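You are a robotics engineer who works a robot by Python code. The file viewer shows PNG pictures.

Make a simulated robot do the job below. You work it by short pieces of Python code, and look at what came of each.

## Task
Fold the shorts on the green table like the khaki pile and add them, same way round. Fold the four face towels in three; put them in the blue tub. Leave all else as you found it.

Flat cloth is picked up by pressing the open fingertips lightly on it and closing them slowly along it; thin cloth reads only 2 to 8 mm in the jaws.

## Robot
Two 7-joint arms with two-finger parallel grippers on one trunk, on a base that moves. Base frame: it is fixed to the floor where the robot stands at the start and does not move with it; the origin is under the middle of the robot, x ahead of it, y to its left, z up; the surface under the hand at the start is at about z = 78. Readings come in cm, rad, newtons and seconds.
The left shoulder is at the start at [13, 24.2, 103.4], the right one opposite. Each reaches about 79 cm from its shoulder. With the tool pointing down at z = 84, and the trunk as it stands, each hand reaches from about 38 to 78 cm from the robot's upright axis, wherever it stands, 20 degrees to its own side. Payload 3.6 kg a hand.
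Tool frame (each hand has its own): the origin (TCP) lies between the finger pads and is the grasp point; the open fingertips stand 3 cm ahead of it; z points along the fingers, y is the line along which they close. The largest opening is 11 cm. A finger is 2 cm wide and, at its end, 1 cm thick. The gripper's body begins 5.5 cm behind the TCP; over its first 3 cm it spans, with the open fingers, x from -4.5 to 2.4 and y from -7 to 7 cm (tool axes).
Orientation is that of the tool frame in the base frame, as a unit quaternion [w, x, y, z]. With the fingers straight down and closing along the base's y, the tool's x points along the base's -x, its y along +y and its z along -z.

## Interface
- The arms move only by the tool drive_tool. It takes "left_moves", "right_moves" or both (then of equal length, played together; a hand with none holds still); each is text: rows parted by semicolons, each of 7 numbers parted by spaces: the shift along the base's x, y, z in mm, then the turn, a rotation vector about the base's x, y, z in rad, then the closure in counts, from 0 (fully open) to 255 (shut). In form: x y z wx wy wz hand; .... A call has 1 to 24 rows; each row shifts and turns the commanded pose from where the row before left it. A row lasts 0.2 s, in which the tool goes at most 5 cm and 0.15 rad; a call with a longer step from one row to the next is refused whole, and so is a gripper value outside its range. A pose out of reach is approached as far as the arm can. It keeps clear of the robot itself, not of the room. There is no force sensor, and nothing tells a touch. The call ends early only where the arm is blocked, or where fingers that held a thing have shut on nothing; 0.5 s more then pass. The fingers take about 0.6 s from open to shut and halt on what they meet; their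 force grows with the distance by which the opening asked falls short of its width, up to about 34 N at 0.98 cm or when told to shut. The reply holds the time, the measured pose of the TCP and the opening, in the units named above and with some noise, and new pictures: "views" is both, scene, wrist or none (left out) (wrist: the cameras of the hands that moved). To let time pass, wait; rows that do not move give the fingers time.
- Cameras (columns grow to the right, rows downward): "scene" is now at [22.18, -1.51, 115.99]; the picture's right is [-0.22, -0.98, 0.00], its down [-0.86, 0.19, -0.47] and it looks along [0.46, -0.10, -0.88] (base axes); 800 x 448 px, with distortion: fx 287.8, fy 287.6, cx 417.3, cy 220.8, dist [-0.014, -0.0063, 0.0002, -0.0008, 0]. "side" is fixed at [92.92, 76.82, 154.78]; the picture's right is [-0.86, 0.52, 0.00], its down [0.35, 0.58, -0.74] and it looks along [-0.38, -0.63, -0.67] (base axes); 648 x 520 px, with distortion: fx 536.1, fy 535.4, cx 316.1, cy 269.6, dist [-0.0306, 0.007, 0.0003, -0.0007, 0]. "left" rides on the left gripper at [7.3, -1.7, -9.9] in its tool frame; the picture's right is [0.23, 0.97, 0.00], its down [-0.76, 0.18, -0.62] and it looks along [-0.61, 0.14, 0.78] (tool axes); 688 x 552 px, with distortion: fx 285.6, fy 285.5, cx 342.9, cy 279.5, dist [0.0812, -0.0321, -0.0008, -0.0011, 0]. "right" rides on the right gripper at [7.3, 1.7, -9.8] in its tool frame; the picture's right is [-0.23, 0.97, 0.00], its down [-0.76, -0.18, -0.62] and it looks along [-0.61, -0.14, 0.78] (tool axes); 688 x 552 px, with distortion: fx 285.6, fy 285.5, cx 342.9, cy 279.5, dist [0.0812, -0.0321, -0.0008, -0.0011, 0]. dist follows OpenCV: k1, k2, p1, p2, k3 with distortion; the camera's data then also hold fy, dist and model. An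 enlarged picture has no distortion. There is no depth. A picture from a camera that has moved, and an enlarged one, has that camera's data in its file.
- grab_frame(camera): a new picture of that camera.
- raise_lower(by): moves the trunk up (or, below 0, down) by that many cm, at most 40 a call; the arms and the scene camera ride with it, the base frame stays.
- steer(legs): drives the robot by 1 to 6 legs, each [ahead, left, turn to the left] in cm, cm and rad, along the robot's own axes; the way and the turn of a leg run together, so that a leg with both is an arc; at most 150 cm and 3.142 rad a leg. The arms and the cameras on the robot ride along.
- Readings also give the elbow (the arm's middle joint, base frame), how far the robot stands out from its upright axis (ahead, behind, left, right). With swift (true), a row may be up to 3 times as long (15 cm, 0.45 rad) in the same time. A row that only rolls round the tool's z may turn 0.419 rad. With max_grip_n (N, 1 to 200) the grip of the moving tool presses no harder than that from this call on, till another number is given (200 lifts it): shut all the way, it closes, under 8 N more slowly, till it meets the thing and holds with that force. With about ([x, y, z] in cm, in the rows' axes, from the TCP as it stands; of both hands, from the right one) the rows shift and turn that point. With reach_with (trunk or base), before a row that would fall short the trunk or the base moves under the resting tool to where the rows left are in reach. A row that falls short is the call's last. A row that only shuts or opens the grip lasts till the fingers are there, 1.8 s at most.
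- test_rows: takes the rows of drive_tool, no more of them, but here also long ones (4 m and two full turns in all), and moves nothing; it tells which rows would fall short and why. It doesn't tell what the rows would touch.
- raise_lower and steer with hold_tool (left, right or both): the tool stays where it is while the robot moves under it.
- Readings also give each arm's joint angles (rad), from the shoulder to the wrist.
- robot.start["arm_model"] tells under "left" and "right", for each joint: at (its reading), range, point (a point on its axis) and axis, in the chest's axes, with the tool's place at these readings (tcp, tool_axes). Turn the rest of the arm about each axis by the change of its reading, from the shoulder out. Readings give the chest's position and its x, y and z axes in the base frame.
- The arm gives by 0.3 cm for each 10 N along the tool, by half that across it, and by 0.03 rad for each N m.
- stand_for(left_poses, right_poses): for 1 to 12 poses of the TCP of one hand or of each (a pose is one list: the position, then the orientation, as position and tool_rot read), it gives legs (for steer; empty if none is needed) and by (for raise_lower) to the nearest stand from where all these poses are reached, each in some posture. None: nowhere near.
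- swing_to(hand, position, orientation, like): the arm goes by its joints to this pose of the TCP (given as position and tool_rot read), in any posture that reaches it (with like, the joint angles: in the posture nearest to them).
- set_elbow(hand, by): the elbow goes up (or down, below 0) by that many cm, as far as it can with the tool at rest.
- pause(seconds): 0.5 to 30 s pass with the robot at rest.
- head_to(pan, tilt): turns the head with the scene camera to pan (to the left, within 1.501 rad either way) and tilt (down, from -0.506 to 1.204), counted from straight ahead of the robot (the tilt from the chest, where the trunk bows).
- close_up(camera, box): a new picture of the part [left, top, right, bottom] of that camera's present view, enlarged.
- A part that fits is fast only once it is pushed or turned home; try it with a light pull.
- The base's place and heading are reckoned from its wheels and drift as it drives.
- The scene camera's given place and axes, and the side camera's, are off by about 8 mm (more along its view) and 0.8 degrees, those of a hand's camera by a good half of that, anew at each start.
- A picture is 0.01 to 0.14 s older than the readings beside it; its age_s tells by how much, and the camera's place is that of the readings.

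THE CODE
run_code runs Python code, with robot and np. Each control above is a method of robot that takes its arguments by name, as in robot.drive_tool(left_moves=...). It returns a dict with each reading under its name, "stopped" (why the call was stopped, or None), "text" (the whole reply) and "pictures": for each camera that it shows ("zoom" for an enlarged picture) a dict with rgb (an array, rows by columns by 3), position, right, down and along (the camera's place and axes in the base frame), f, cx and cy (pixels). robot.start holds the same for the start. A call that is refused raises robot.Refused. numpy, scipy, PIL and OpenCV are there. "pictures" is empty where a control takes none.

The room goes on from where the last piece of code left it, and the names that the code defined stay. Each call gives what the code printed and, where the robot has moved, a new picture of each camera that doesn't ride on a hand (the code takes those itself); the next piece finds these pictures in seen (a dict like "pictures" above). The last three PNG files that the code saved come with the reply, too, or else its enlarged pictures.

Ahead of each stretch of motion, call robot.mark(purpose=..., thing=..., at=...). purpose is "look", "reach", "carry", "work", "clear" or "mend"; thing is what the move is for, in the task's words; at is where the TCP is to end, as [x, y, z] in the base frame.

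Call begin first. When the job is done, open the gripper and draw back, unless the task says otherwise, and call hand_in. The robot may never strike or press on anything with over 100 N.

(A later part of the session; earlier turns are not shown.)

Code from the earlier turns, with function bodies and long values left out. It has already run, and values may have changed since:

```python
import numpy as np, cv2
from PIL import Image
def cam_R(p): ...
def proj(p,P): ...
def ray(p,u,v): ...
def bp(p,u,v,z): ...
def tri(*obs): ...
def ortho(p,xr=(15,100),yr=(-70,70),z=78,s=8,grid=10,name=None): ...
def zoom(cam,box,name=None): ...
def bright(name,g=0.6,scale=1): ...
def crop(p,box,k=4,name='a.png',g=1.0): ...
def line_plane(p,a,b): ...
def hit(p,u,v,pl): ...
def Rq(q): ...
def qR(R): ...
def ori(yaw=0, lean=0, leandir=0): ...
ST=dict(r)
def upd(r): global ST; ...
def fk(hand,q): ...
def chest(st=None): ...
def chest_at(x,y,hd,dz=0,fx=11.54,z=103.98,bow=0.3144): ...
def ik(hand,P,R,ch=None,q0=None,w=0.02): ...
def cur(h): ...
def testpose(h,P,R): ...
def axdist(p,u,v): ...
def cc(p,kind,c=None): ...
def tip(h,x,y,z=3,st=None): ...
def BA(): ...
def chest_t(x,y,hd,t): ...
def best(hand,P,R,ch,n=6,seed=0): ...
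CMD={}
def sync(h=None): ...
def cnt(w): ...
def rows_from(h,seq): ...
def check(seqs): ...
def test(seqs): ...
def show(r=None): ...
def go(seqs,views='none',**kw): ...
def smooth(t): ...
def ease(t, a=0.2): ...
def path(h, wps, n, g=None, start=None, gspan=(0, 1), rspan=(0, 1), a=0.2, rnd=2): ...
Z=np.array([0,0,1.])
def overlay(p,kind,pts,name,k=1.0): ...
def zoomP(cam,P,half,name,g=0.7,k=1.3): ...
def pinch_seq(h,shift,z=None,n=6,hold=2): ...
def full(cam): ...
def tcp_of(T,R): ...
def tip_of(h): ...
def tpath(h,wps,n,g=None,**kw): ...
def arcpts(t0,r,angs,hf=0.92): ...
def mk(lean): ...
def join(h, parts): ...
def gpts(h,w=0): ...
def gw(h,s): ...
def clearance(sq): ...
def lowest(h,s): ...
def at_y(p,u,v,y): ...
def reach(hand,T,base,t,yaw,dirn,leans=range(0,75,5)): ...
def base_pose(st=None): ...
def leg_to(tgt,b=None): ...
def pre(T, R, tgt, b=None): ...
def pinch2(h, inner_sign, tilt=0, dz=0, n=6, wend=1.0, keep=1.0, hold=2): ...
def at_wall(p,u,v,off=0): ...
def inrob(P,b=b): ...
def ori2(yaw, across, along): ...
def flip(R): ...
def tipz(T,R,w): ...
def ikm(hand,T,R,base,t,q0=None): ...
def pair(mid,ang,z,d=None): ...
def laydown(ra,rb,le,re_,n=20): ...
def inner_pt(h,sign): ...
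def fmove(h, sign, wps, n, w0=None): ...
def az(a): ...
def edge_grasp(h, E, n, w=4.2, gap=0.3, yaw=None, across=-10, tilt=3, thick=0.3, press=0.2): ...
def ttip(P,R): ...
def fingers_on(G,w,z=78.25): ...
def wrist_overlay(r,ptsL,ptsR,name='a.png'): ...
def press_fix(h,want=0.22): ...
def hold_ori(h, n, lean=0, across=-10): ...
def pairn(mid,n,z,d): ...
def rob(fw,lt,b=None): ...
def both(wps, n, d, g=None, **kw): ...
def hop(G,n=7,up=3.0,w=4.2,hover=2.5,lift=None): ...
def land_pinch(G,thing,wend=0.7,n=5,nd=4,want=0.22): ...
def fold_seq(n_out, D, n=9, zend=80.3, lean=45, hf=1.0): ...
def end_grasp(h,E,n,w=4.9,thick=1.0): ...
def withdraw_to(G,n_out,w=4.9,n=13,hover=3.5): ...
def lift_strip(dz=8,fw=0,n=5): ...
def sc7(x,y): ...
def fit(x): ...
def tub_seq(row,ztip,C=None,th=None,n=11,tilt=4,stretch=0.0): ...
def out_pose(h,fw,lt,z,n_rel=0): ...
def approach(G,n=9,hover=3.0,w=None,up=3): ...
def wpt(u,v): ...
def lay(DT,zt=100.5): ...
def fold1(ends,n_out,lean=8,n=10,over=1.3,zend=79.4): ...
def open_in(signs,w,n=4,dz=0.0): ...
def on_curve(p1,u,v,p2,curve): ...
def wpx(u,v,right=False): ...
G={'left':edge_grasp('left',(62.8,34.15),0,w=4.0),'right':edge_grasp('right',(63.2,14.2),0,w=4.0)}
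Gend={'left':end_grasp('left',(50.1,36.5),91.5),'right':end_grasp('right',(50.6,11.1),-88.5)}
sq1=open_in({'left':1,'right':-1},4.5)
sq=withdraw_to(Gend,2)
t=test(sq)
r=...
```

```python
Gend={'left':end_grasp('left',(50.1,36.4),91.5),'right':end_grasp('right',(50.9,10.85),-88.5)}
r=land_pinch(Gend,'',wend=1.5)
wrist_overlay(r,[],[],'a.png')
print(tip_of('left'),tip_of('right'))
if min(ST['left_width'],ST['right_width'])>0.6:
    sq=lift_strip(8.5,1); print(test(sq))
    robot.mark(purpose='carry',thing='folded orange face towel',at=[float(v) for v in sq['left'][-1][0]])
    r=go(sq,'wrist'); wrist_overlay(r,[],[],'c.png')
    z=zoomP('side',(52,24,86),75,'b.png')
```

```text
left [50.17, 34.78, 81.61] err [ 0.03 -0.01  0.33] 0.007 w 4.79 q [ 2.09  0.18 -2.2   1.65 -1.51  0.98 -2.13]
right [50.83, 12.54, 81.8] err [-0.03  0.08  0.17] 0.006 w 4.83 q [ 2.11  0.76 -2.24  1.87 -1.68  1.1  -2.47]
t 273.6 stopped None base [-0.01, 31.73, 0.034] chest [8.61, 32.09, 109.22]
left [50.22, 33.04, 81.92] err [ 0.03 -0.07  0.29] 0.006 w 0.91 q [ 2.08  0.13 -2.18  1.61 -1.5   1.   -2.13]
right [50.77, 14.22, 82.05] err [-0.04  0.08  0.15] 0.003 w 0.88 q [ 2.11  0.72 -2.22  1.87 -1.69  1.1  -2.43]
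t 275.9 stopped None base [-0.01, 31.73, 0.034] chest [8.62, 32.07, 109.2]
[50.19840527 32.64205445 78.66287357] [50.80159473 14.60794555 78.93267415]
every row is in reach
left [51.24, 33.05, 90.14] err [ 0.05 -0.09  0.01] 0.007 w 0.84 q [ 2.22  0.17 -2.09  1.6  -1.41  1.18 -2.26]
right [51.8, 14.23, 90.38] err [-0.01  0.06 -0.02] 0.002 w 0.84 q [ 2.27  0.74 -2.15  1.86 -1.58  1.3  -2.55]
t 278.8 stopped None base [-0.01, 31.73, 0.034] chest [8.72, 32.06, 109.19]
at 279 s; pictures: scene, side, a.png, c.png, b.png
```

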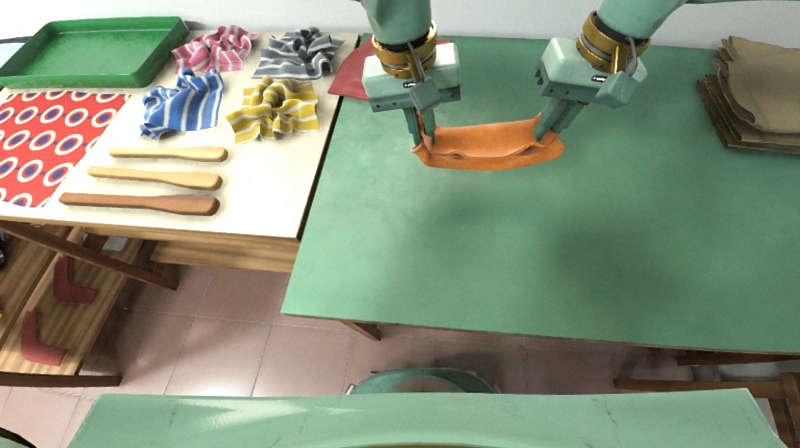

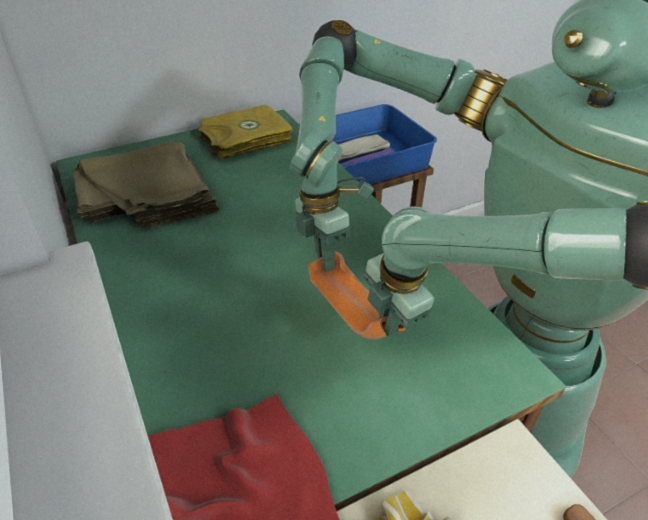

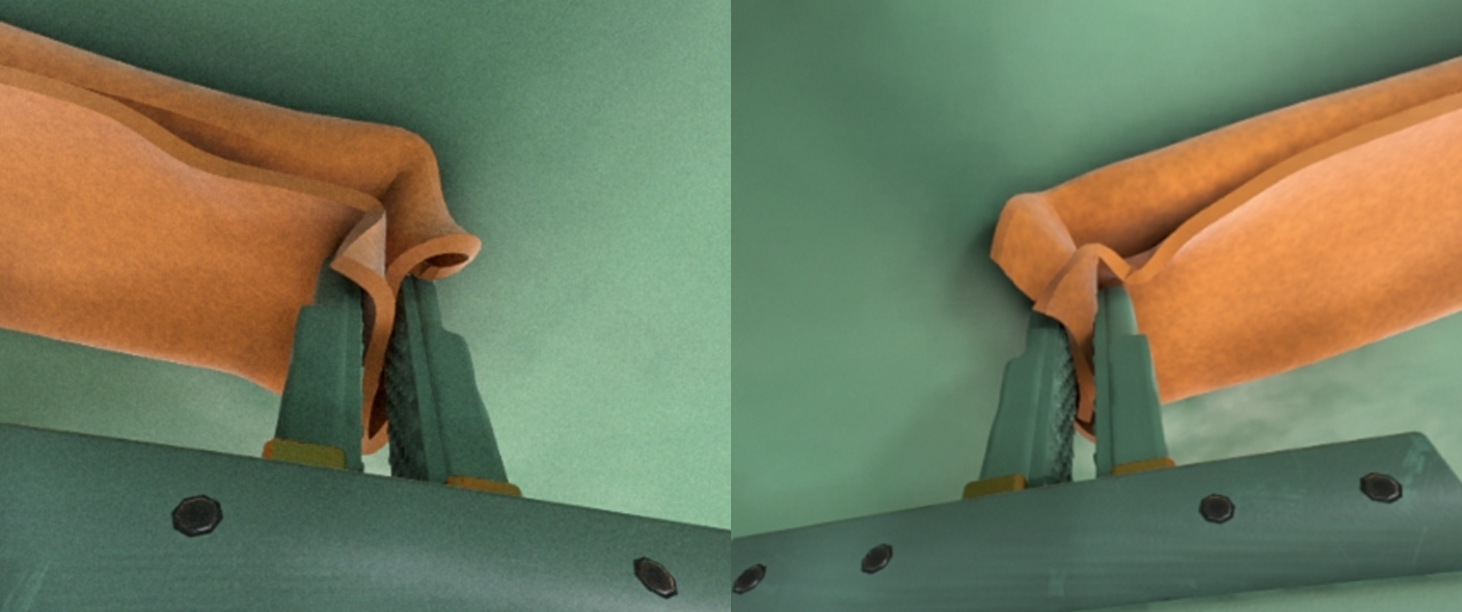

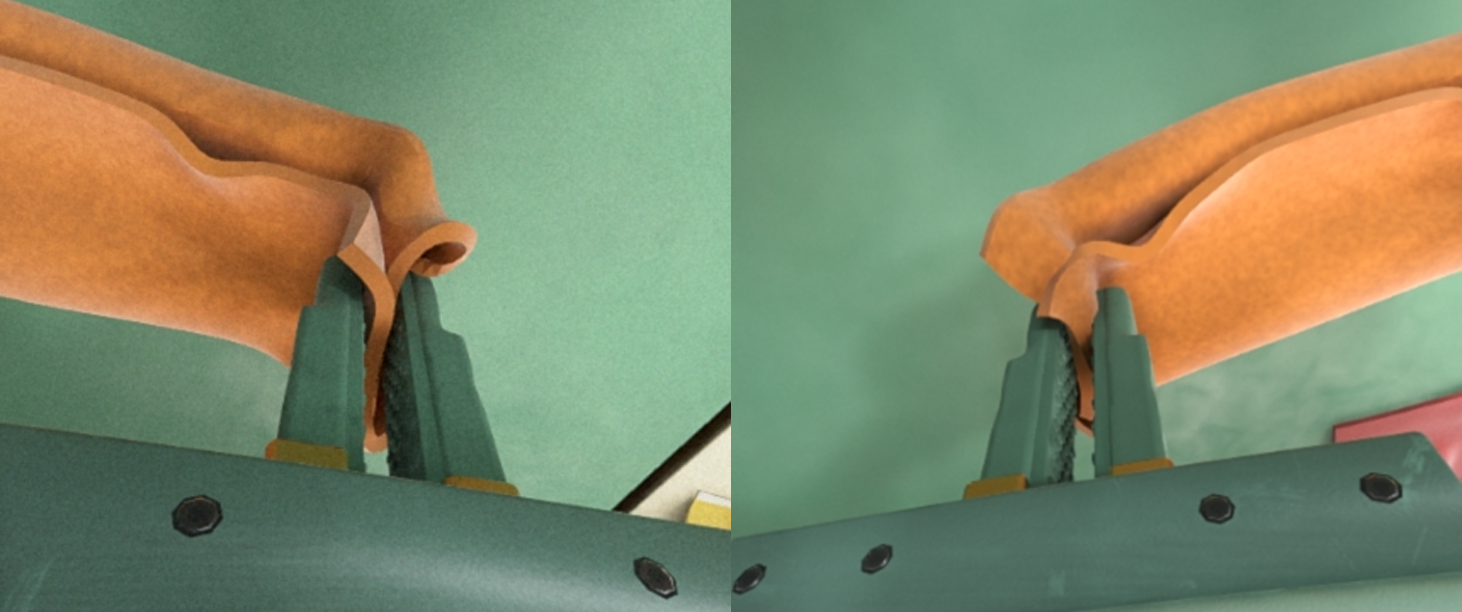

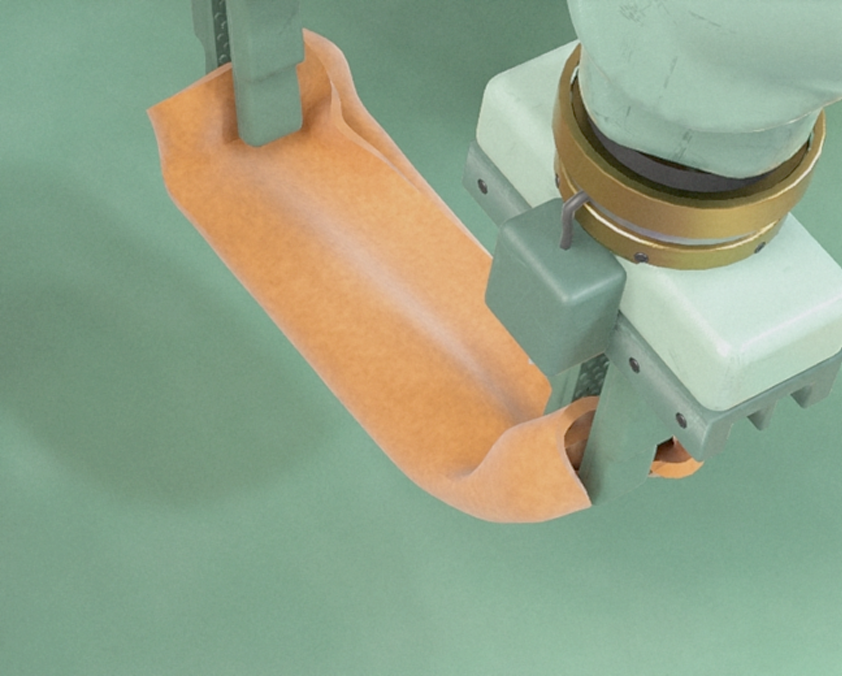

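```python
b0=base_pose(); M=(0.4,18.0,-45.0); B=(2.6,4.0,-92.5)
robot.mark(purpose='carry',thing='folded orange face towel to the blue tub',at=[6.0,-57.0,68.5])
r=upd(robot.steer(legs=[leg_to(M,b0),leg_to(B,np.array(M))])); sync(); show(r); print(base_pose())
p=full('scene')
a=ortho(p,(-30,25),(-75,-25),71,12,5); b=ortho(p,(-30,25),(-75,-25),63.3,12,5)
Image.fromarray(np.hstack([a,b])).save('o.png')
wl=full('left'); wr=full('right')
a=ortho(wl,(-30,25),(-75,-25),63.3,12,5); b=ortho(wr,(-30,25),(-75,-25),63.3,12,5)
Image.fromarray(np.hstack([a,b])).save('o2.png')
```

```text
left [-0.59, -47.55, 90.09] err [0. 0. 0.] 0.0 w 0.7 q [ 2.22  0.17 -2.09  1.6  -1.41  1.18 -2.26]
right [-19.34, -46.32, 90.35] err [0. 0. 0.] 0.0 w 0.7 q [ 2.27  0.74 -2.15  1.86 -1.58  1.3  -2.56]
t 283.7 stopped None base [2.99, 3.79, -1.63] chest [2.41, -5.11, 109.19]
[  3.25981063   4.09898729 -93.53737784]
at 284 s; pictures: scene, side, o.png, o2.png
```

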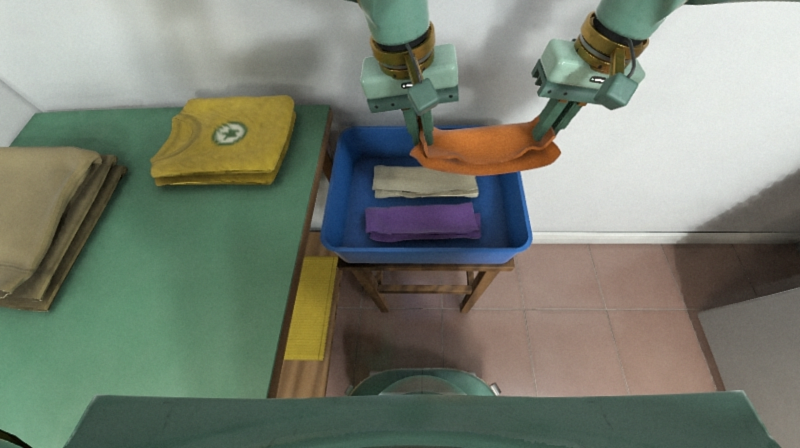

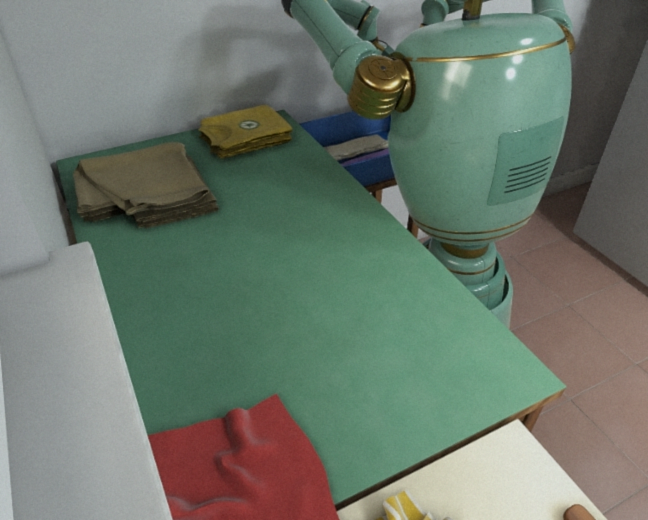

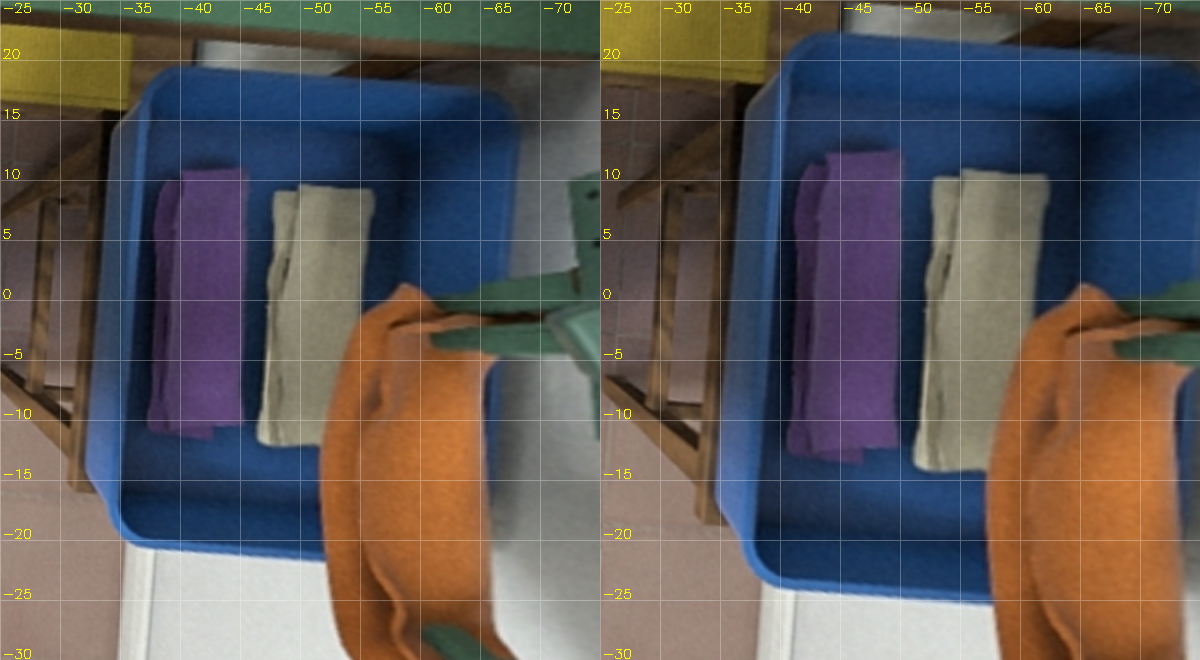

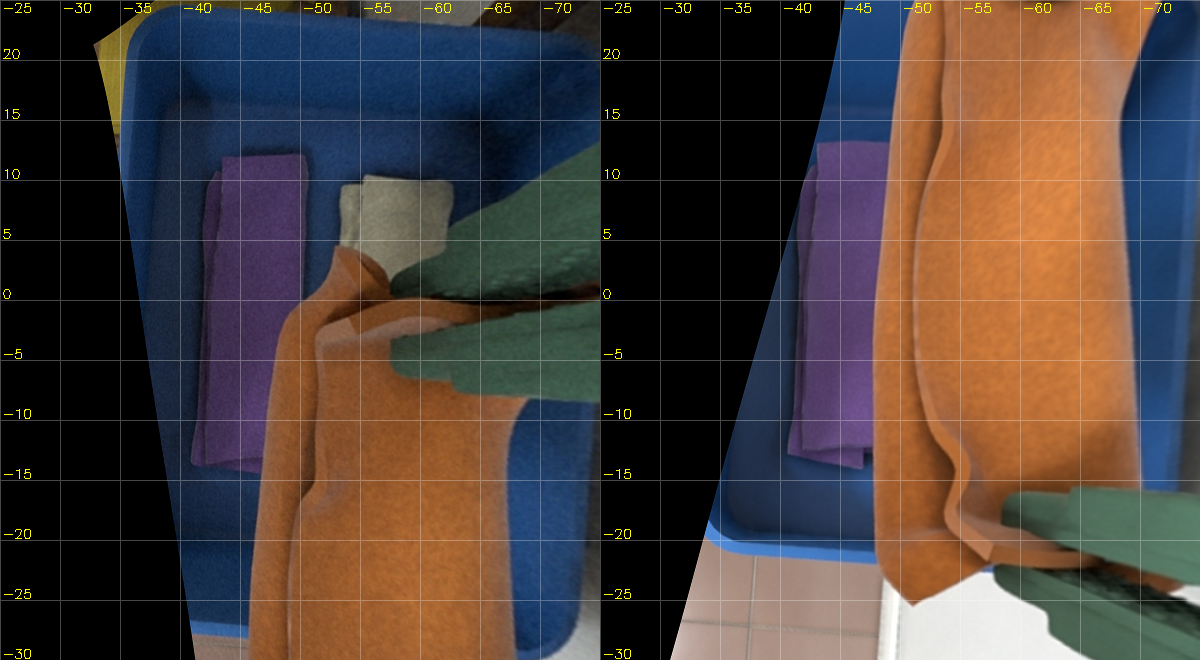

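```python
sq=tub_seq(0,65.3,C=np.array([-1.8,-56.8,0.]),th=-4.5,n=12,stretch=0.6); t=test(sq); print(t,clearance(sq))
print([np.round(ttip(s[0],s[1]),1).tolist() for s in sq['right']])
if 'every' in t:
    robot.mark(purpose='carry',thing='folded orange face towel into the blue tub',at=[float(v) for v in sq['left'][-1][0]])
    r=go(sq,'wrist'); wrist_overlay(r,[],[],'a.png')
    z=zoomP('scene',(-2,-53,64),100,'b.png')
```

```text
every row is in reach [7.9, 7.7, 7.6, 7.5, 7.4, 7.2, 7.1, 7.1, 7.1, 7.1, 7.1, 7.1]
[[-18.5, -46.8, 87.1], [-17.6, -48.0, 86.2], [-16.1, -49.8, 84.8], [-14.5, -51.8, 83.3], [-13.1, -53.4, 81.4], [-12.0, -54.8, 79.2], [-11.3, -55.7, 76.5], [-11.0, -56.1, 73.7], [-11.0, -56.1, 70.8], [-11.0, -56.1, 68.1], [-11.0, -56.1, 66.3], [-11.0, -56.1, 65.6]]
left [7.64, -57.58, 68.27] err [ 0.03 -0.04 -0.02] 0.005 w 0.7 q [ 1.67  0.1  -2.18  0.92 -1.51  1.1  -2.72]
right [-11.06, -56.02, 68.68] err [0.15 0.04 0.04] 0.007 w 0.66 q [ 1.67  0.19 -2.13  1.01 -1.6   1.1  -2.65]
t 286.5 stopped None base [2.99, 3.79, -1.63] chest [2.41, -5.11, 109.19]
at 287 s; pictures: scene, side, a.png, b.png
```

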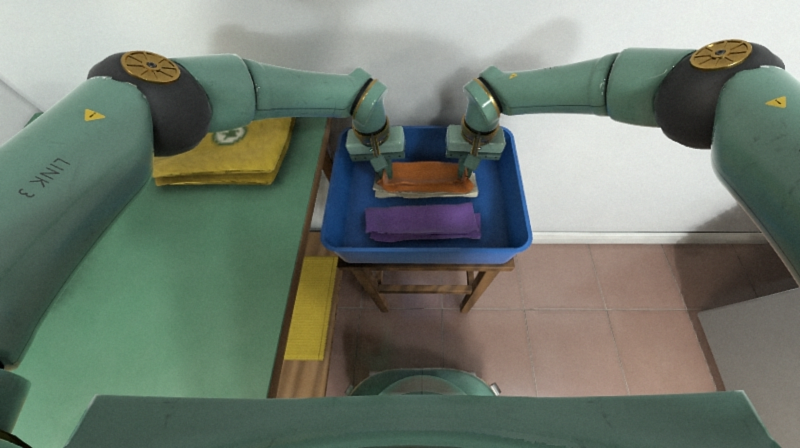

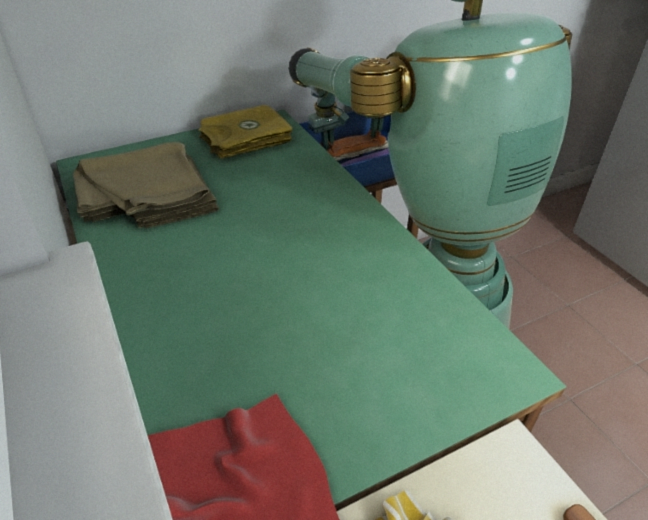

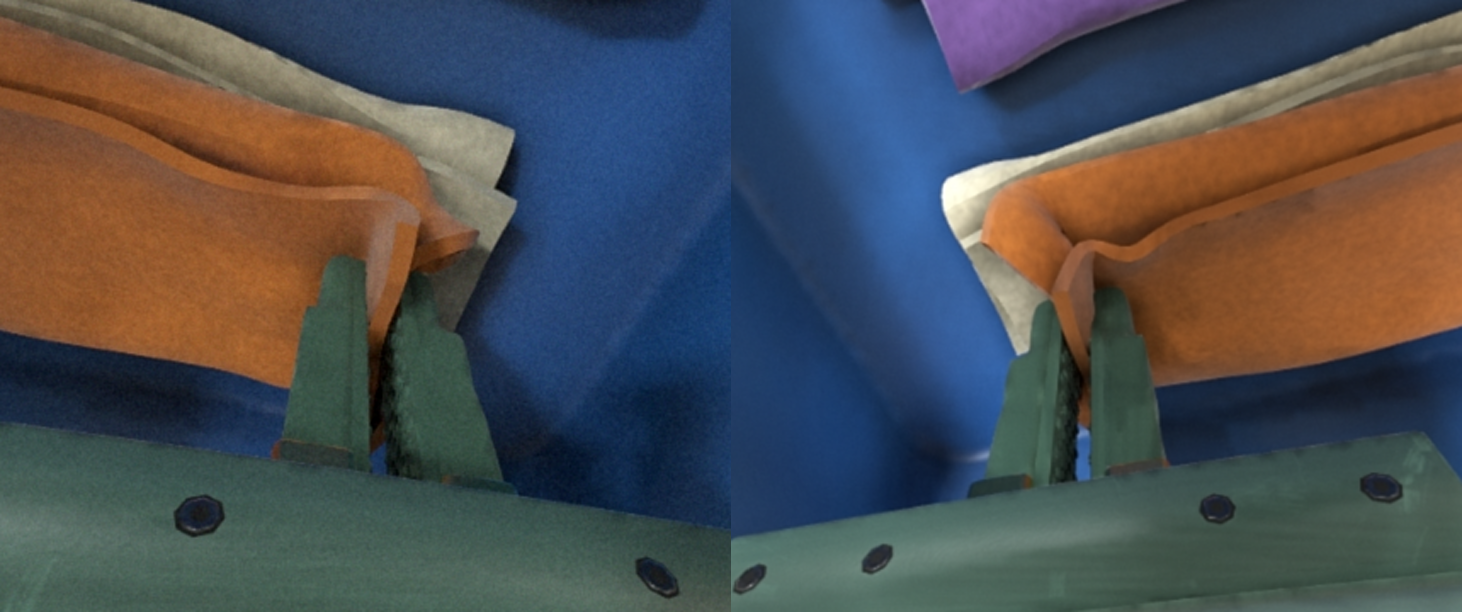

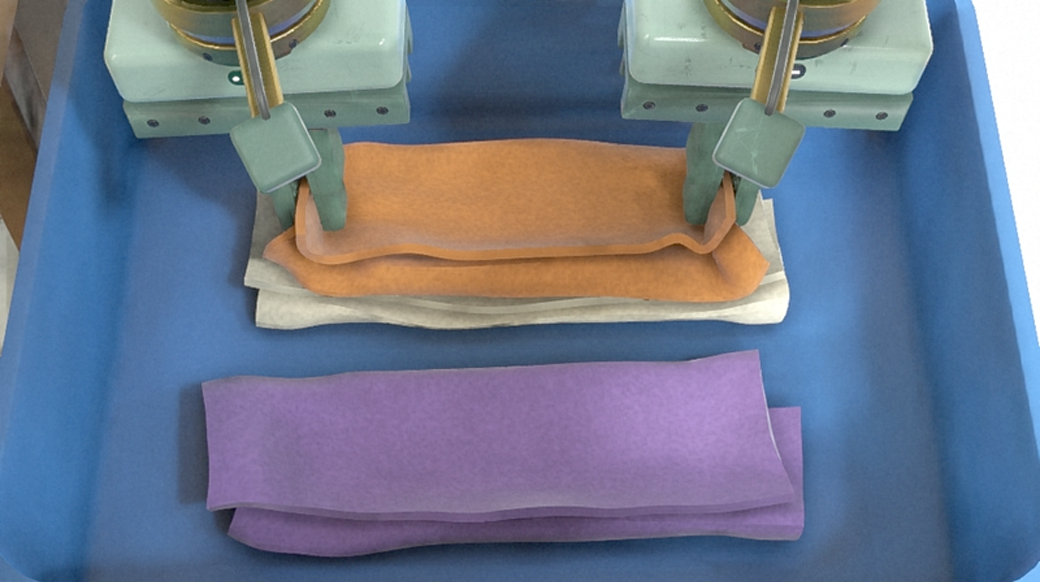

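```python
sq={h:fmove(h,s,[(inner_pt(h,s)+az(-4.5)*(0.25 if h=='left' else -0.25),None,5.0)],[4]) for h,s in (('left',-1),('right',1))}
t=test(sq); print(t)
robot.mark(purpose='clear',thing='folded orange face towel',at=[float(v) for v in sq['left'][-1][0]])
r=go(sq,'wrist'); wrist_overlay(r,[],[],'a.png')
z=zoomP('scene',(-2,-53,64),100,'b.png')
q=full('side'); zr=zoomP('side',(80,40,78),130,None)
```

```text
every row is in reach
left [10.01, -57.76, 68.15] err [ 0.02 -0.03  0.01] 0.002 w 5.0 q [ 1.68  0.16 -2.19  0.96 -1.52  1.08 -2.72]
right [-13.55, -55.86, 68.47] err [ 0.06  0.01 -0.02] 0.005 w 5.0 q [ 1.68  0.24 -2.14  1.05 -1.61  1.09 -2.67]
t 288.1 stopped None base [2.99, 3.79, -1.63] chest [2.41, -5.13, 109.18]
at 288 s; pictures: scene, side, a.png, b.png
```

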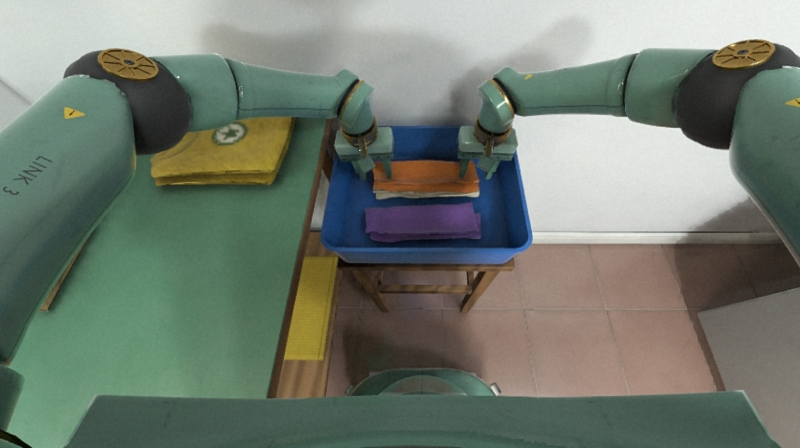

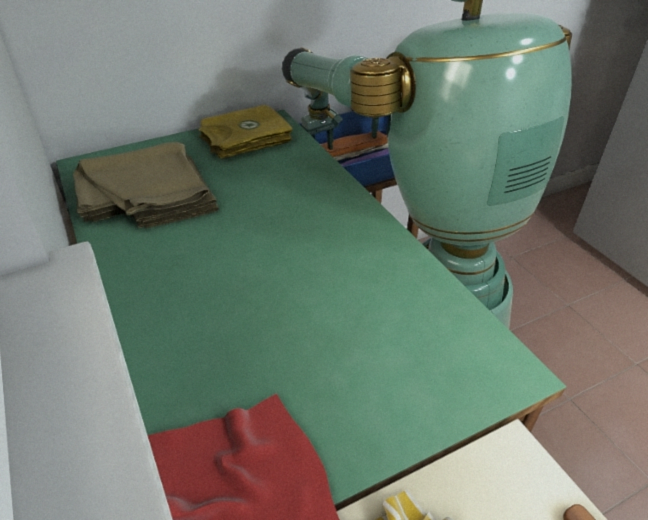

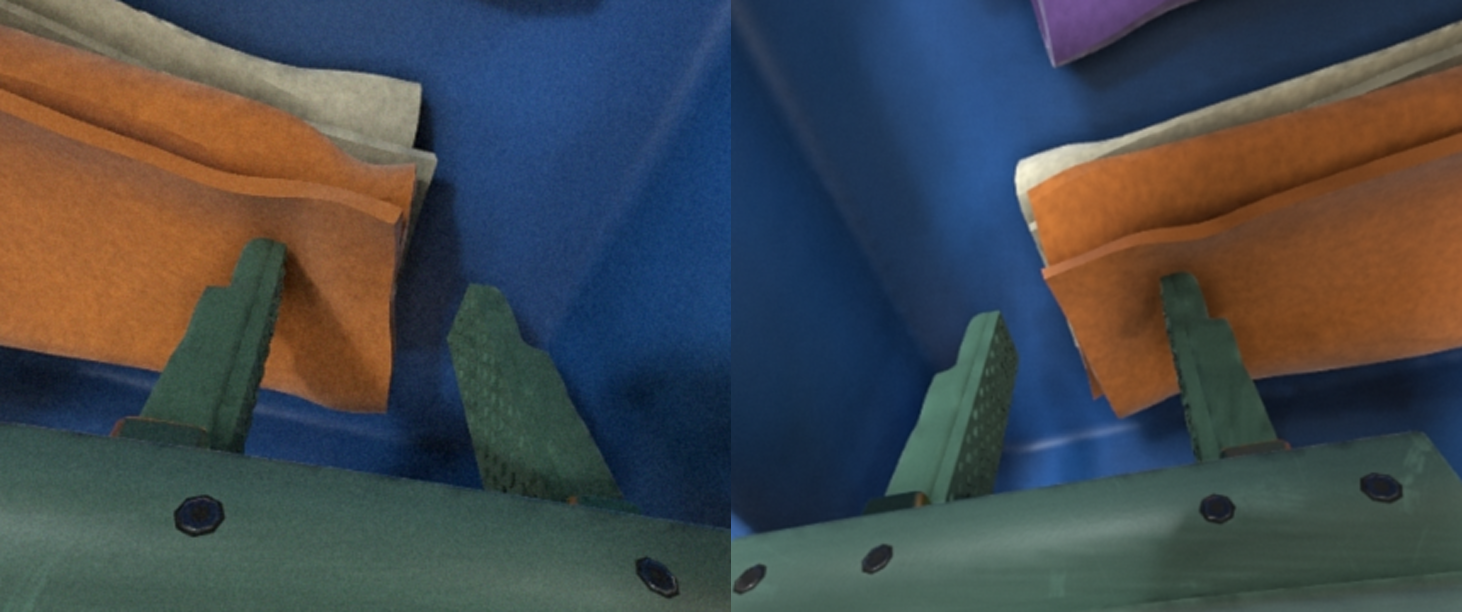

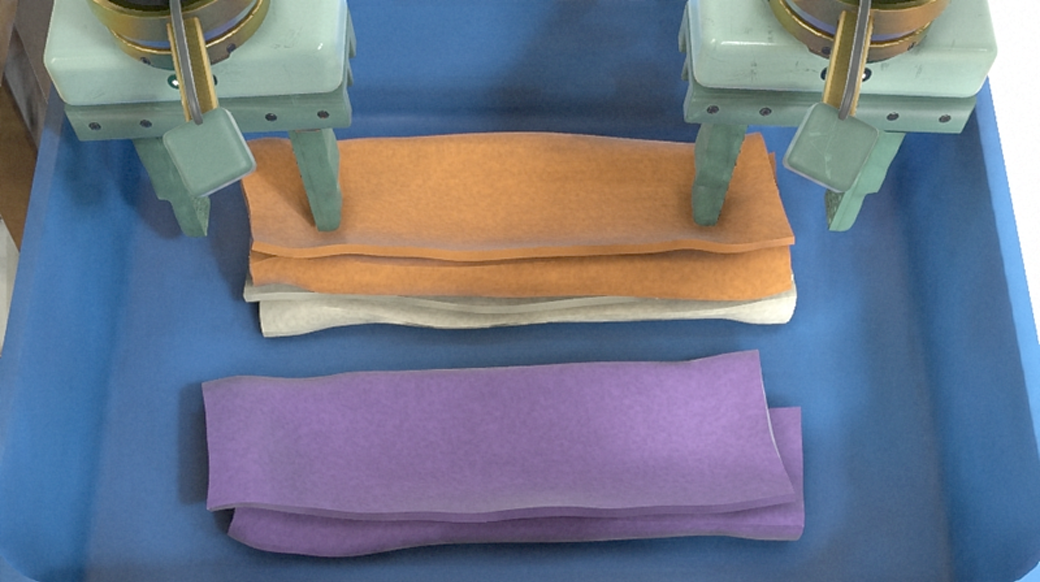

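```python
am=robot.start['arm_model']
for h in ('left','right'):
    print(h,[j['range'] for j in am[h]['joints']] if 'joints' in am[h] else am[h].keys() if isinstance(am[h],dict) else am[h])
sync()
b=base_pose()
def longrows(h,poses):
    p,R,g=CMD[h]; rows=[]
    for P,Rn in poses:
        d=(P-p)*10; w=(Rn*R.inv()).as_rotvec(); rows.append('%.1f %.1f %.1f %.4f %.4f %.4f %d'%(*d,*w,g)); p,R=P,Rn
    return ';'.join(rows)
for lean in (-20,-28,-35):
  for fw in (46,52):
    kw={}
    for h,lt in (('left',6),('right',-14)):
        R0=hold_ori(h,b[2],0); R1=hold_ori(h,b[2],lean)
        ps=[(CMD[h][0]+20*Z,CMD[h][1]),(tcp_of(np.r_[rob(fw-10,lt),81],R0),R0),(tcp_of(np.r_[rob(fw-5,lt),84],hold_ori(h,b[2],lean/2)),hold_ori(h,b[2],lean/2)),(tcp_of(np.r_[rob(fw,lt),80.3],R1),R1),(tcp_of(np.r_[rob(fw+7,lt),83],hold_ori(h,b[2],lean*0.63)),hold_ori(h,b[2],lean*0.63))]
        kw[h+'_moves']=longrows(h,ps)
    print(lean,fw,robot.test_rows(**kw)['text'][:400])
```

```text
left dict_keys(['at', 'range', 'point', 'axis', 'slides', 'tcp', 'tool_axes'])
right dict_keys(['at', 'range', 'point', 'axis', 'slides', 'tcp', 'tool_axes'])
-20 46 every row is in reach
-20 52 every row is in reach
-28 46 every row is in reach
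-28 52 every row is in reach
-35 46 every row is in reach
-35 52 every row is in reach
at 288 s; pictures: scene, side
```

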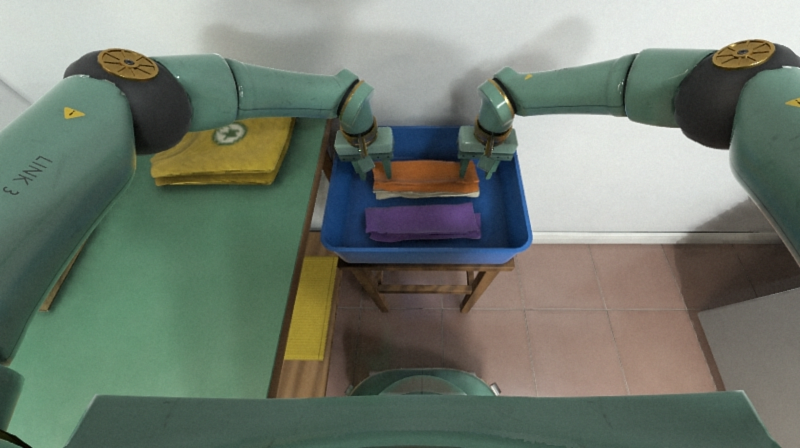

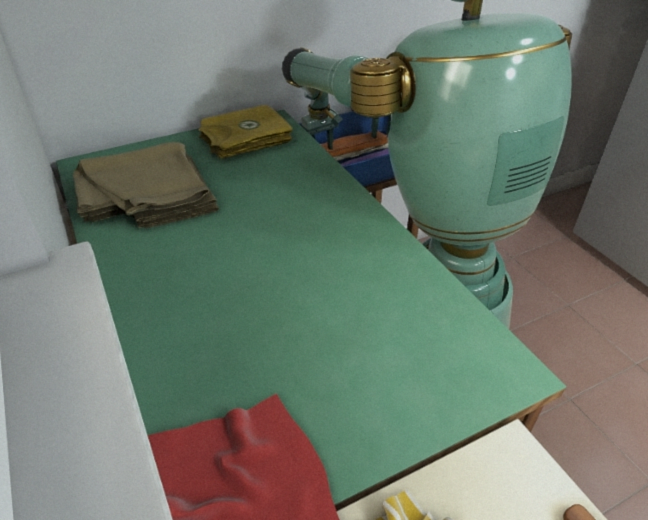

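```python
sq={}
for h,(fw,lt,nr) in {'left':(54,13,-10),'right':(54,-7,0)}.items():
    P,R=out_pose(h,fw,lt,88,nr); t0=tip_of(h)
    sq[h]=tpath(h,[(np.r_[t0[:2],82.0],None),(np.r_[t0[:2]*0.7+P[:2]*0.3,87.0],None),(P,R)],16,cnt(4.2),rspan=(.22,1),gspan=(.3,.8))
t=test(sq); print(t,clearance(sq))
if 'every' in t:
    robot.mark(purpose='clear',thing='blue tub',at=[float(v) for v in sq['left'][-1][0]])
    r=go(sq); sync()
    z=zoomP('scene',(-2,-51,64),90,'b.png')
```

```text
every row is in reach [11.8, 11.8, 11.8, 11.7, 11.4, 11.3, 10.8, 9.2, 7.9, 6.7, 5.5, 4.4, 3.6, 3.4, 3.5, 4.0]
left [13.47, -50.74, 90.91] err [ 0.05 -0.01 -0.04] 0.001 w 4.09 q [ 2.26  0.54 -2.16  1.7  -1.43  1.26 -1.18]
right [-7.69, -49.37, 90.94] err [-0.12 -0.02 -0.01] 0.006 w 4.09 q [ 2.18  0.41 -2.05  1.66 -1.51  1.27 -0.85]
t 291.8 stopped None base [2.99, 3.79, -1.63] chest [2.41, -5.12, 109.27]
at 292 s; pictures: scene, side, b.png
```

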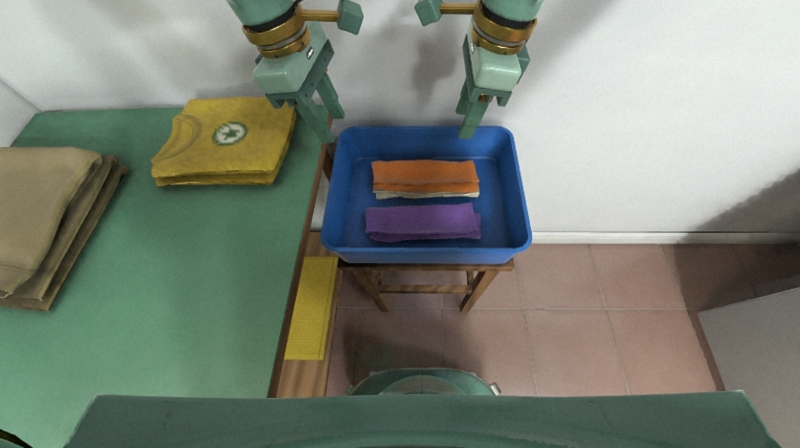

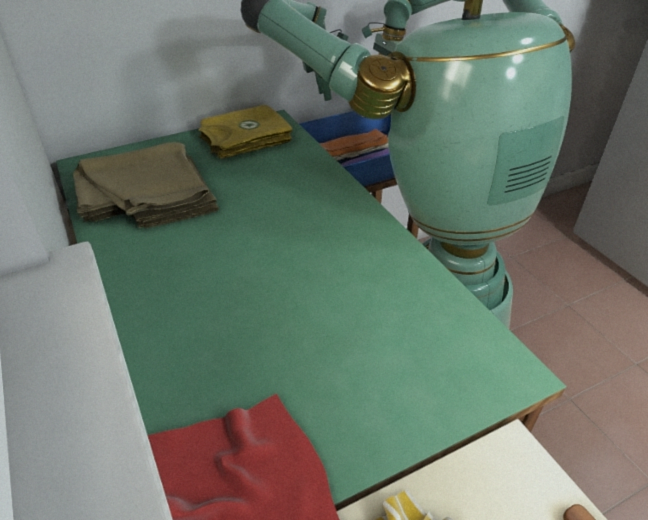

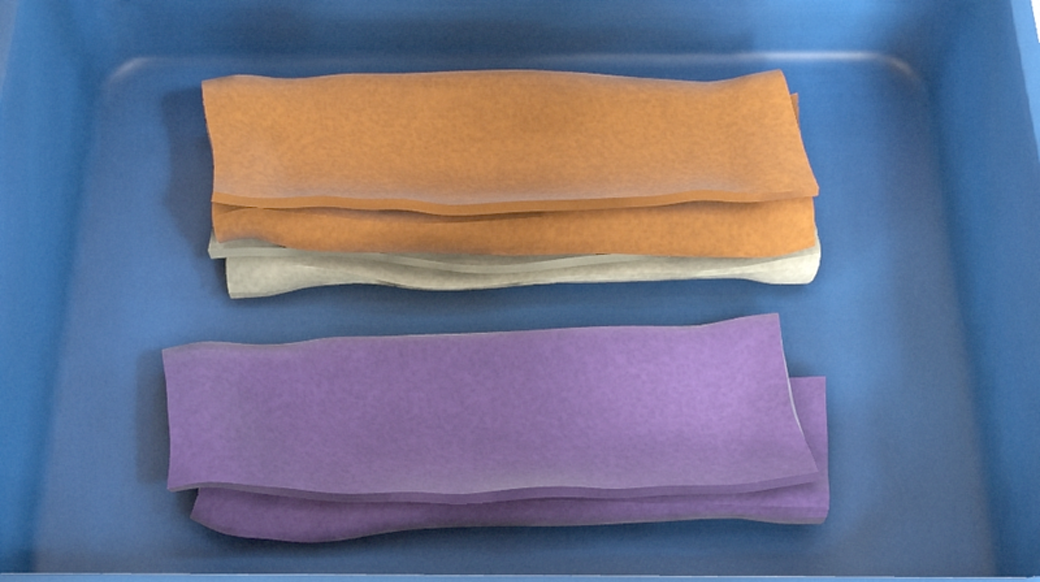

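```python
b0=base_pose(); M=(2.5,20.0,-47.5); B=(6.2,37.0,-1.0)
robot.mark(purpose='reach',thing='red face towel',at=[60.0,50.0,91.0])
r=upd(robot.steer(legs=[leg_to(M,b0),leg_to(B,np.array(M))])); sync(); show(r); print(base_pose())
p=full('scene'); wl=full('left'); wr=full('right')
a=ortho(p,(60,98),(20,60),78.3,11,5); b=ortho(wl,(60,98),(20,60),78.3,11,5); c=ortho(wr,(60,98),(20,60),78.3,11,5)
Image.fromarray(np.hstack([a,b,c])).save('o.png')
Image.fromarray(np.hstack([wl['rgb'],wr['rgb']])).save('a.png')
```

```text
left [59.29, 50.57, 90.97] err [0. 0. 0.] 0.0 w 4.09 q [ 2.26  0.54 -2.16  1.7  -1.43  1.26 -1.17]
right [59.3, 29.38, 90.97] err [0. 0. 0.] 0.0 w 4.09 q [ 2.19  0.41 -2.05  1.65 -1.51  1.27 -0.85]
t 296.5 stopped None base [5.42, 36.88, 0.001] chest [14.48, 36.71, 109.3]
[ 5.27577895 36.98263671  0.04583661]
at 297 s; pictures: scene, side, o.png, a.png
```

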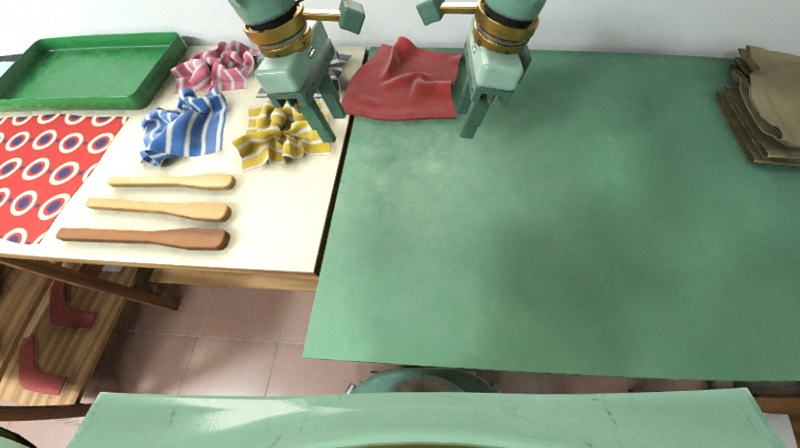

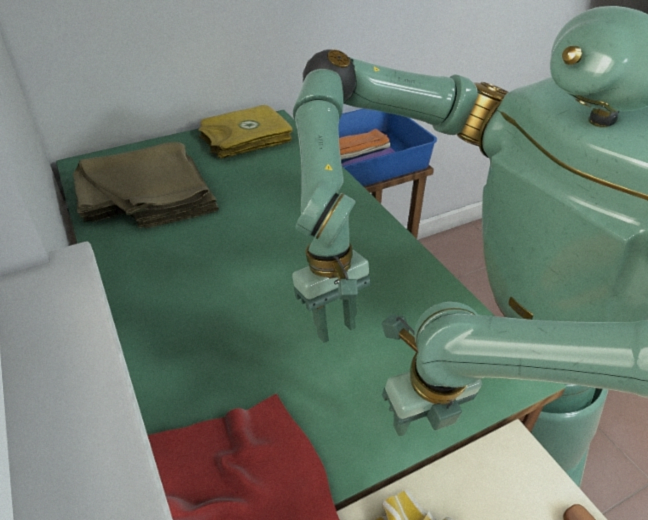

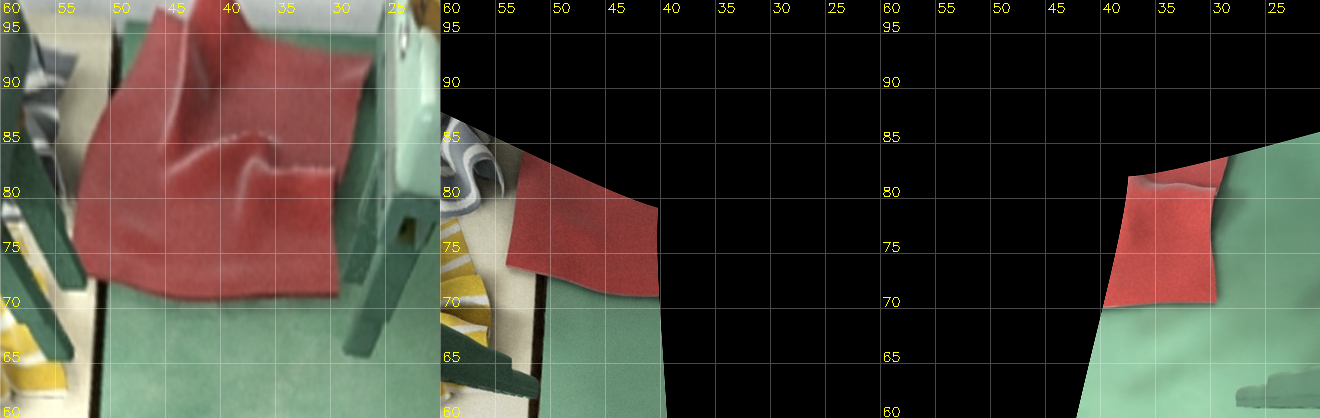

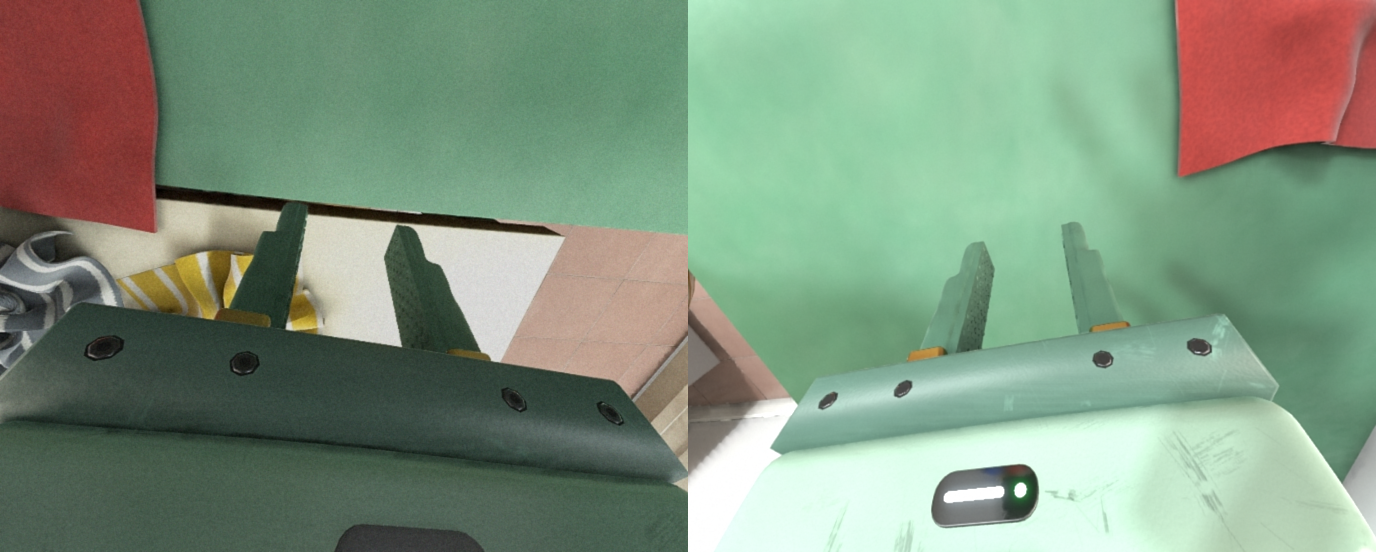

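```python
Gr={'right':edge_grasp('right',(70.45,31.85),180,w=4.2,yaw=-90)}
Gl0={'left':edge_grasp('left',(72.5,52.0),172,w=4.2,yaw=82)}
sq=approach(Gr,7,2.8,4.2,up=2); sq.update(approach(Gl0,7,5.0,4.2,up=2))
t=test(sq); print(t,clearance(sq))
if 'every' in t:
    robot.mark(purpose='reach',thing='red face towel, near right corner',at=[float(v) for v in Gr['right'][0]])
    r=go(sq,'wrist')
    wrist_overlay(r,fingers_on(Gl0['left'],4.2),fingers_on(Gr['right'],4.2),'a.png')
```

```text
every row is in reach [4.1, 4.1, 4.2, 4.2, 4.3, 4.4, 4.4]
left [74.2, 52.31, 85.88] err [-0.    0.02 -0.07] 0.004 w 4.09 q [ 1.94  0.23 -2.12  0.78 -1.35  1.42 -1.72]
right [72.09, 31.38, 84.07] err [-0.01  0.05 -0.03] 0.003 w 4.09 q [ 1.9   0.08 -2.04  0.84 -1.46  1.34 -1.31]
t 298.5 stopped None base [5.43, 36.88, 0.001] chest [14.5, 36.76, 109.3]
at 298 s; pictures: scene, side, a.png
```

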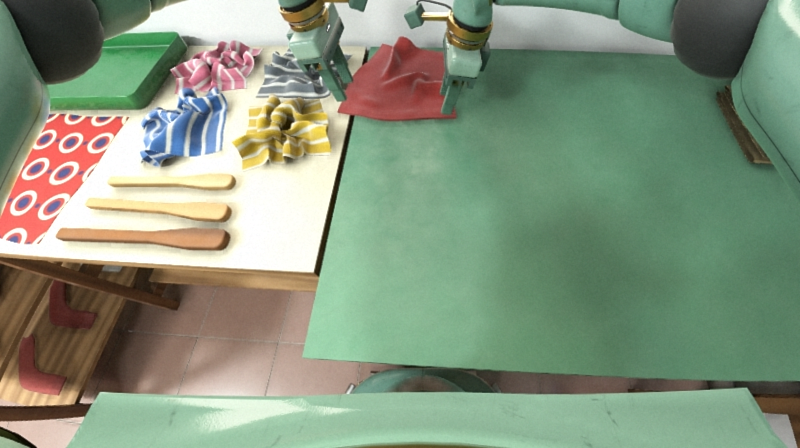

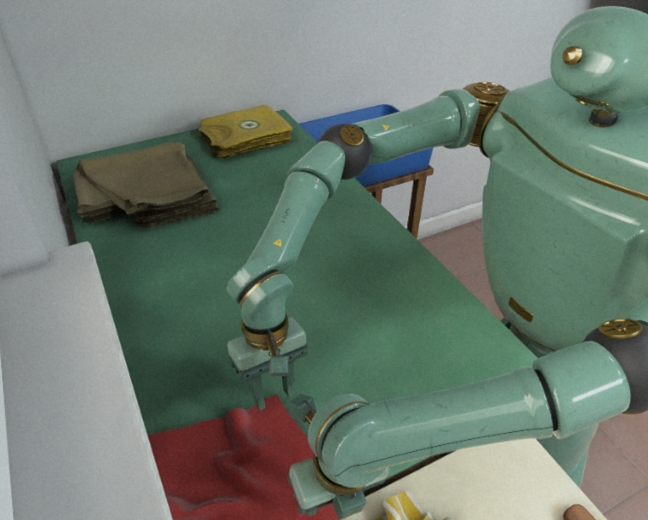

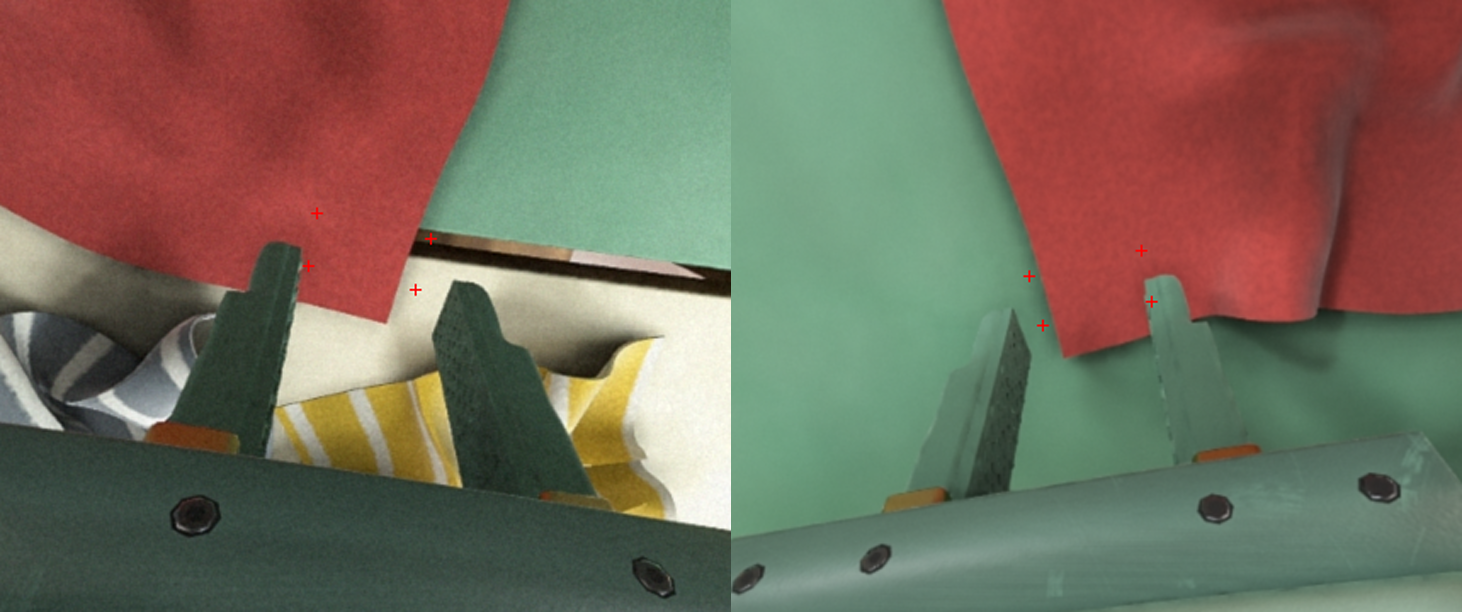

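```python
Gr={'right':edge_grasp('right',(70.45,32.0),180,w=4.2,yaw=-90)}
r=land_pinch(Gr,'')
wrist_overlay(r,[],[],'a.png'); print(tip_of('right'))
```

```text
left [74.17, 52.34, 85.93] err [-0.03  0.05 -0.02] 0.004 w 4.09 q [ 1.94  0.23 -2.12  0.78 -1.35  1.42 -1.72]
right [72.09, 31.54, 81.6] err [-0.01  0.06  0.3 ] 0.006 w 4.09 q [ 1.84  0.07 -2.05  0.8  -1.47  1.3  -1.31]
t 299.6 stopped None base [5.43, 36.88, 0.001] chest [14.42, 36.77, 109.32]
left [74.18, 52.33, 85.91] err [-0.02  0.04 -0.04] 0.004 w 4.09 q [ 1.94  0.23 -2.12  0.78 -1.35  1.42 -1.72]
right [73.85, 31.52, 81.69] err [0.   0.04 0.25] 0.005 w 0.45 q [ 1.8  -0.02 -2.04  0.58 -1.44  1.38 -1.46]
t 302.0 stopped None base [5.43, 36.88, 0.001] chest [14.44, 36.77, 109.3]
[74.00047966 32.         78.4912136 ]
at 302 s; pictures: scene, side, a.png
```

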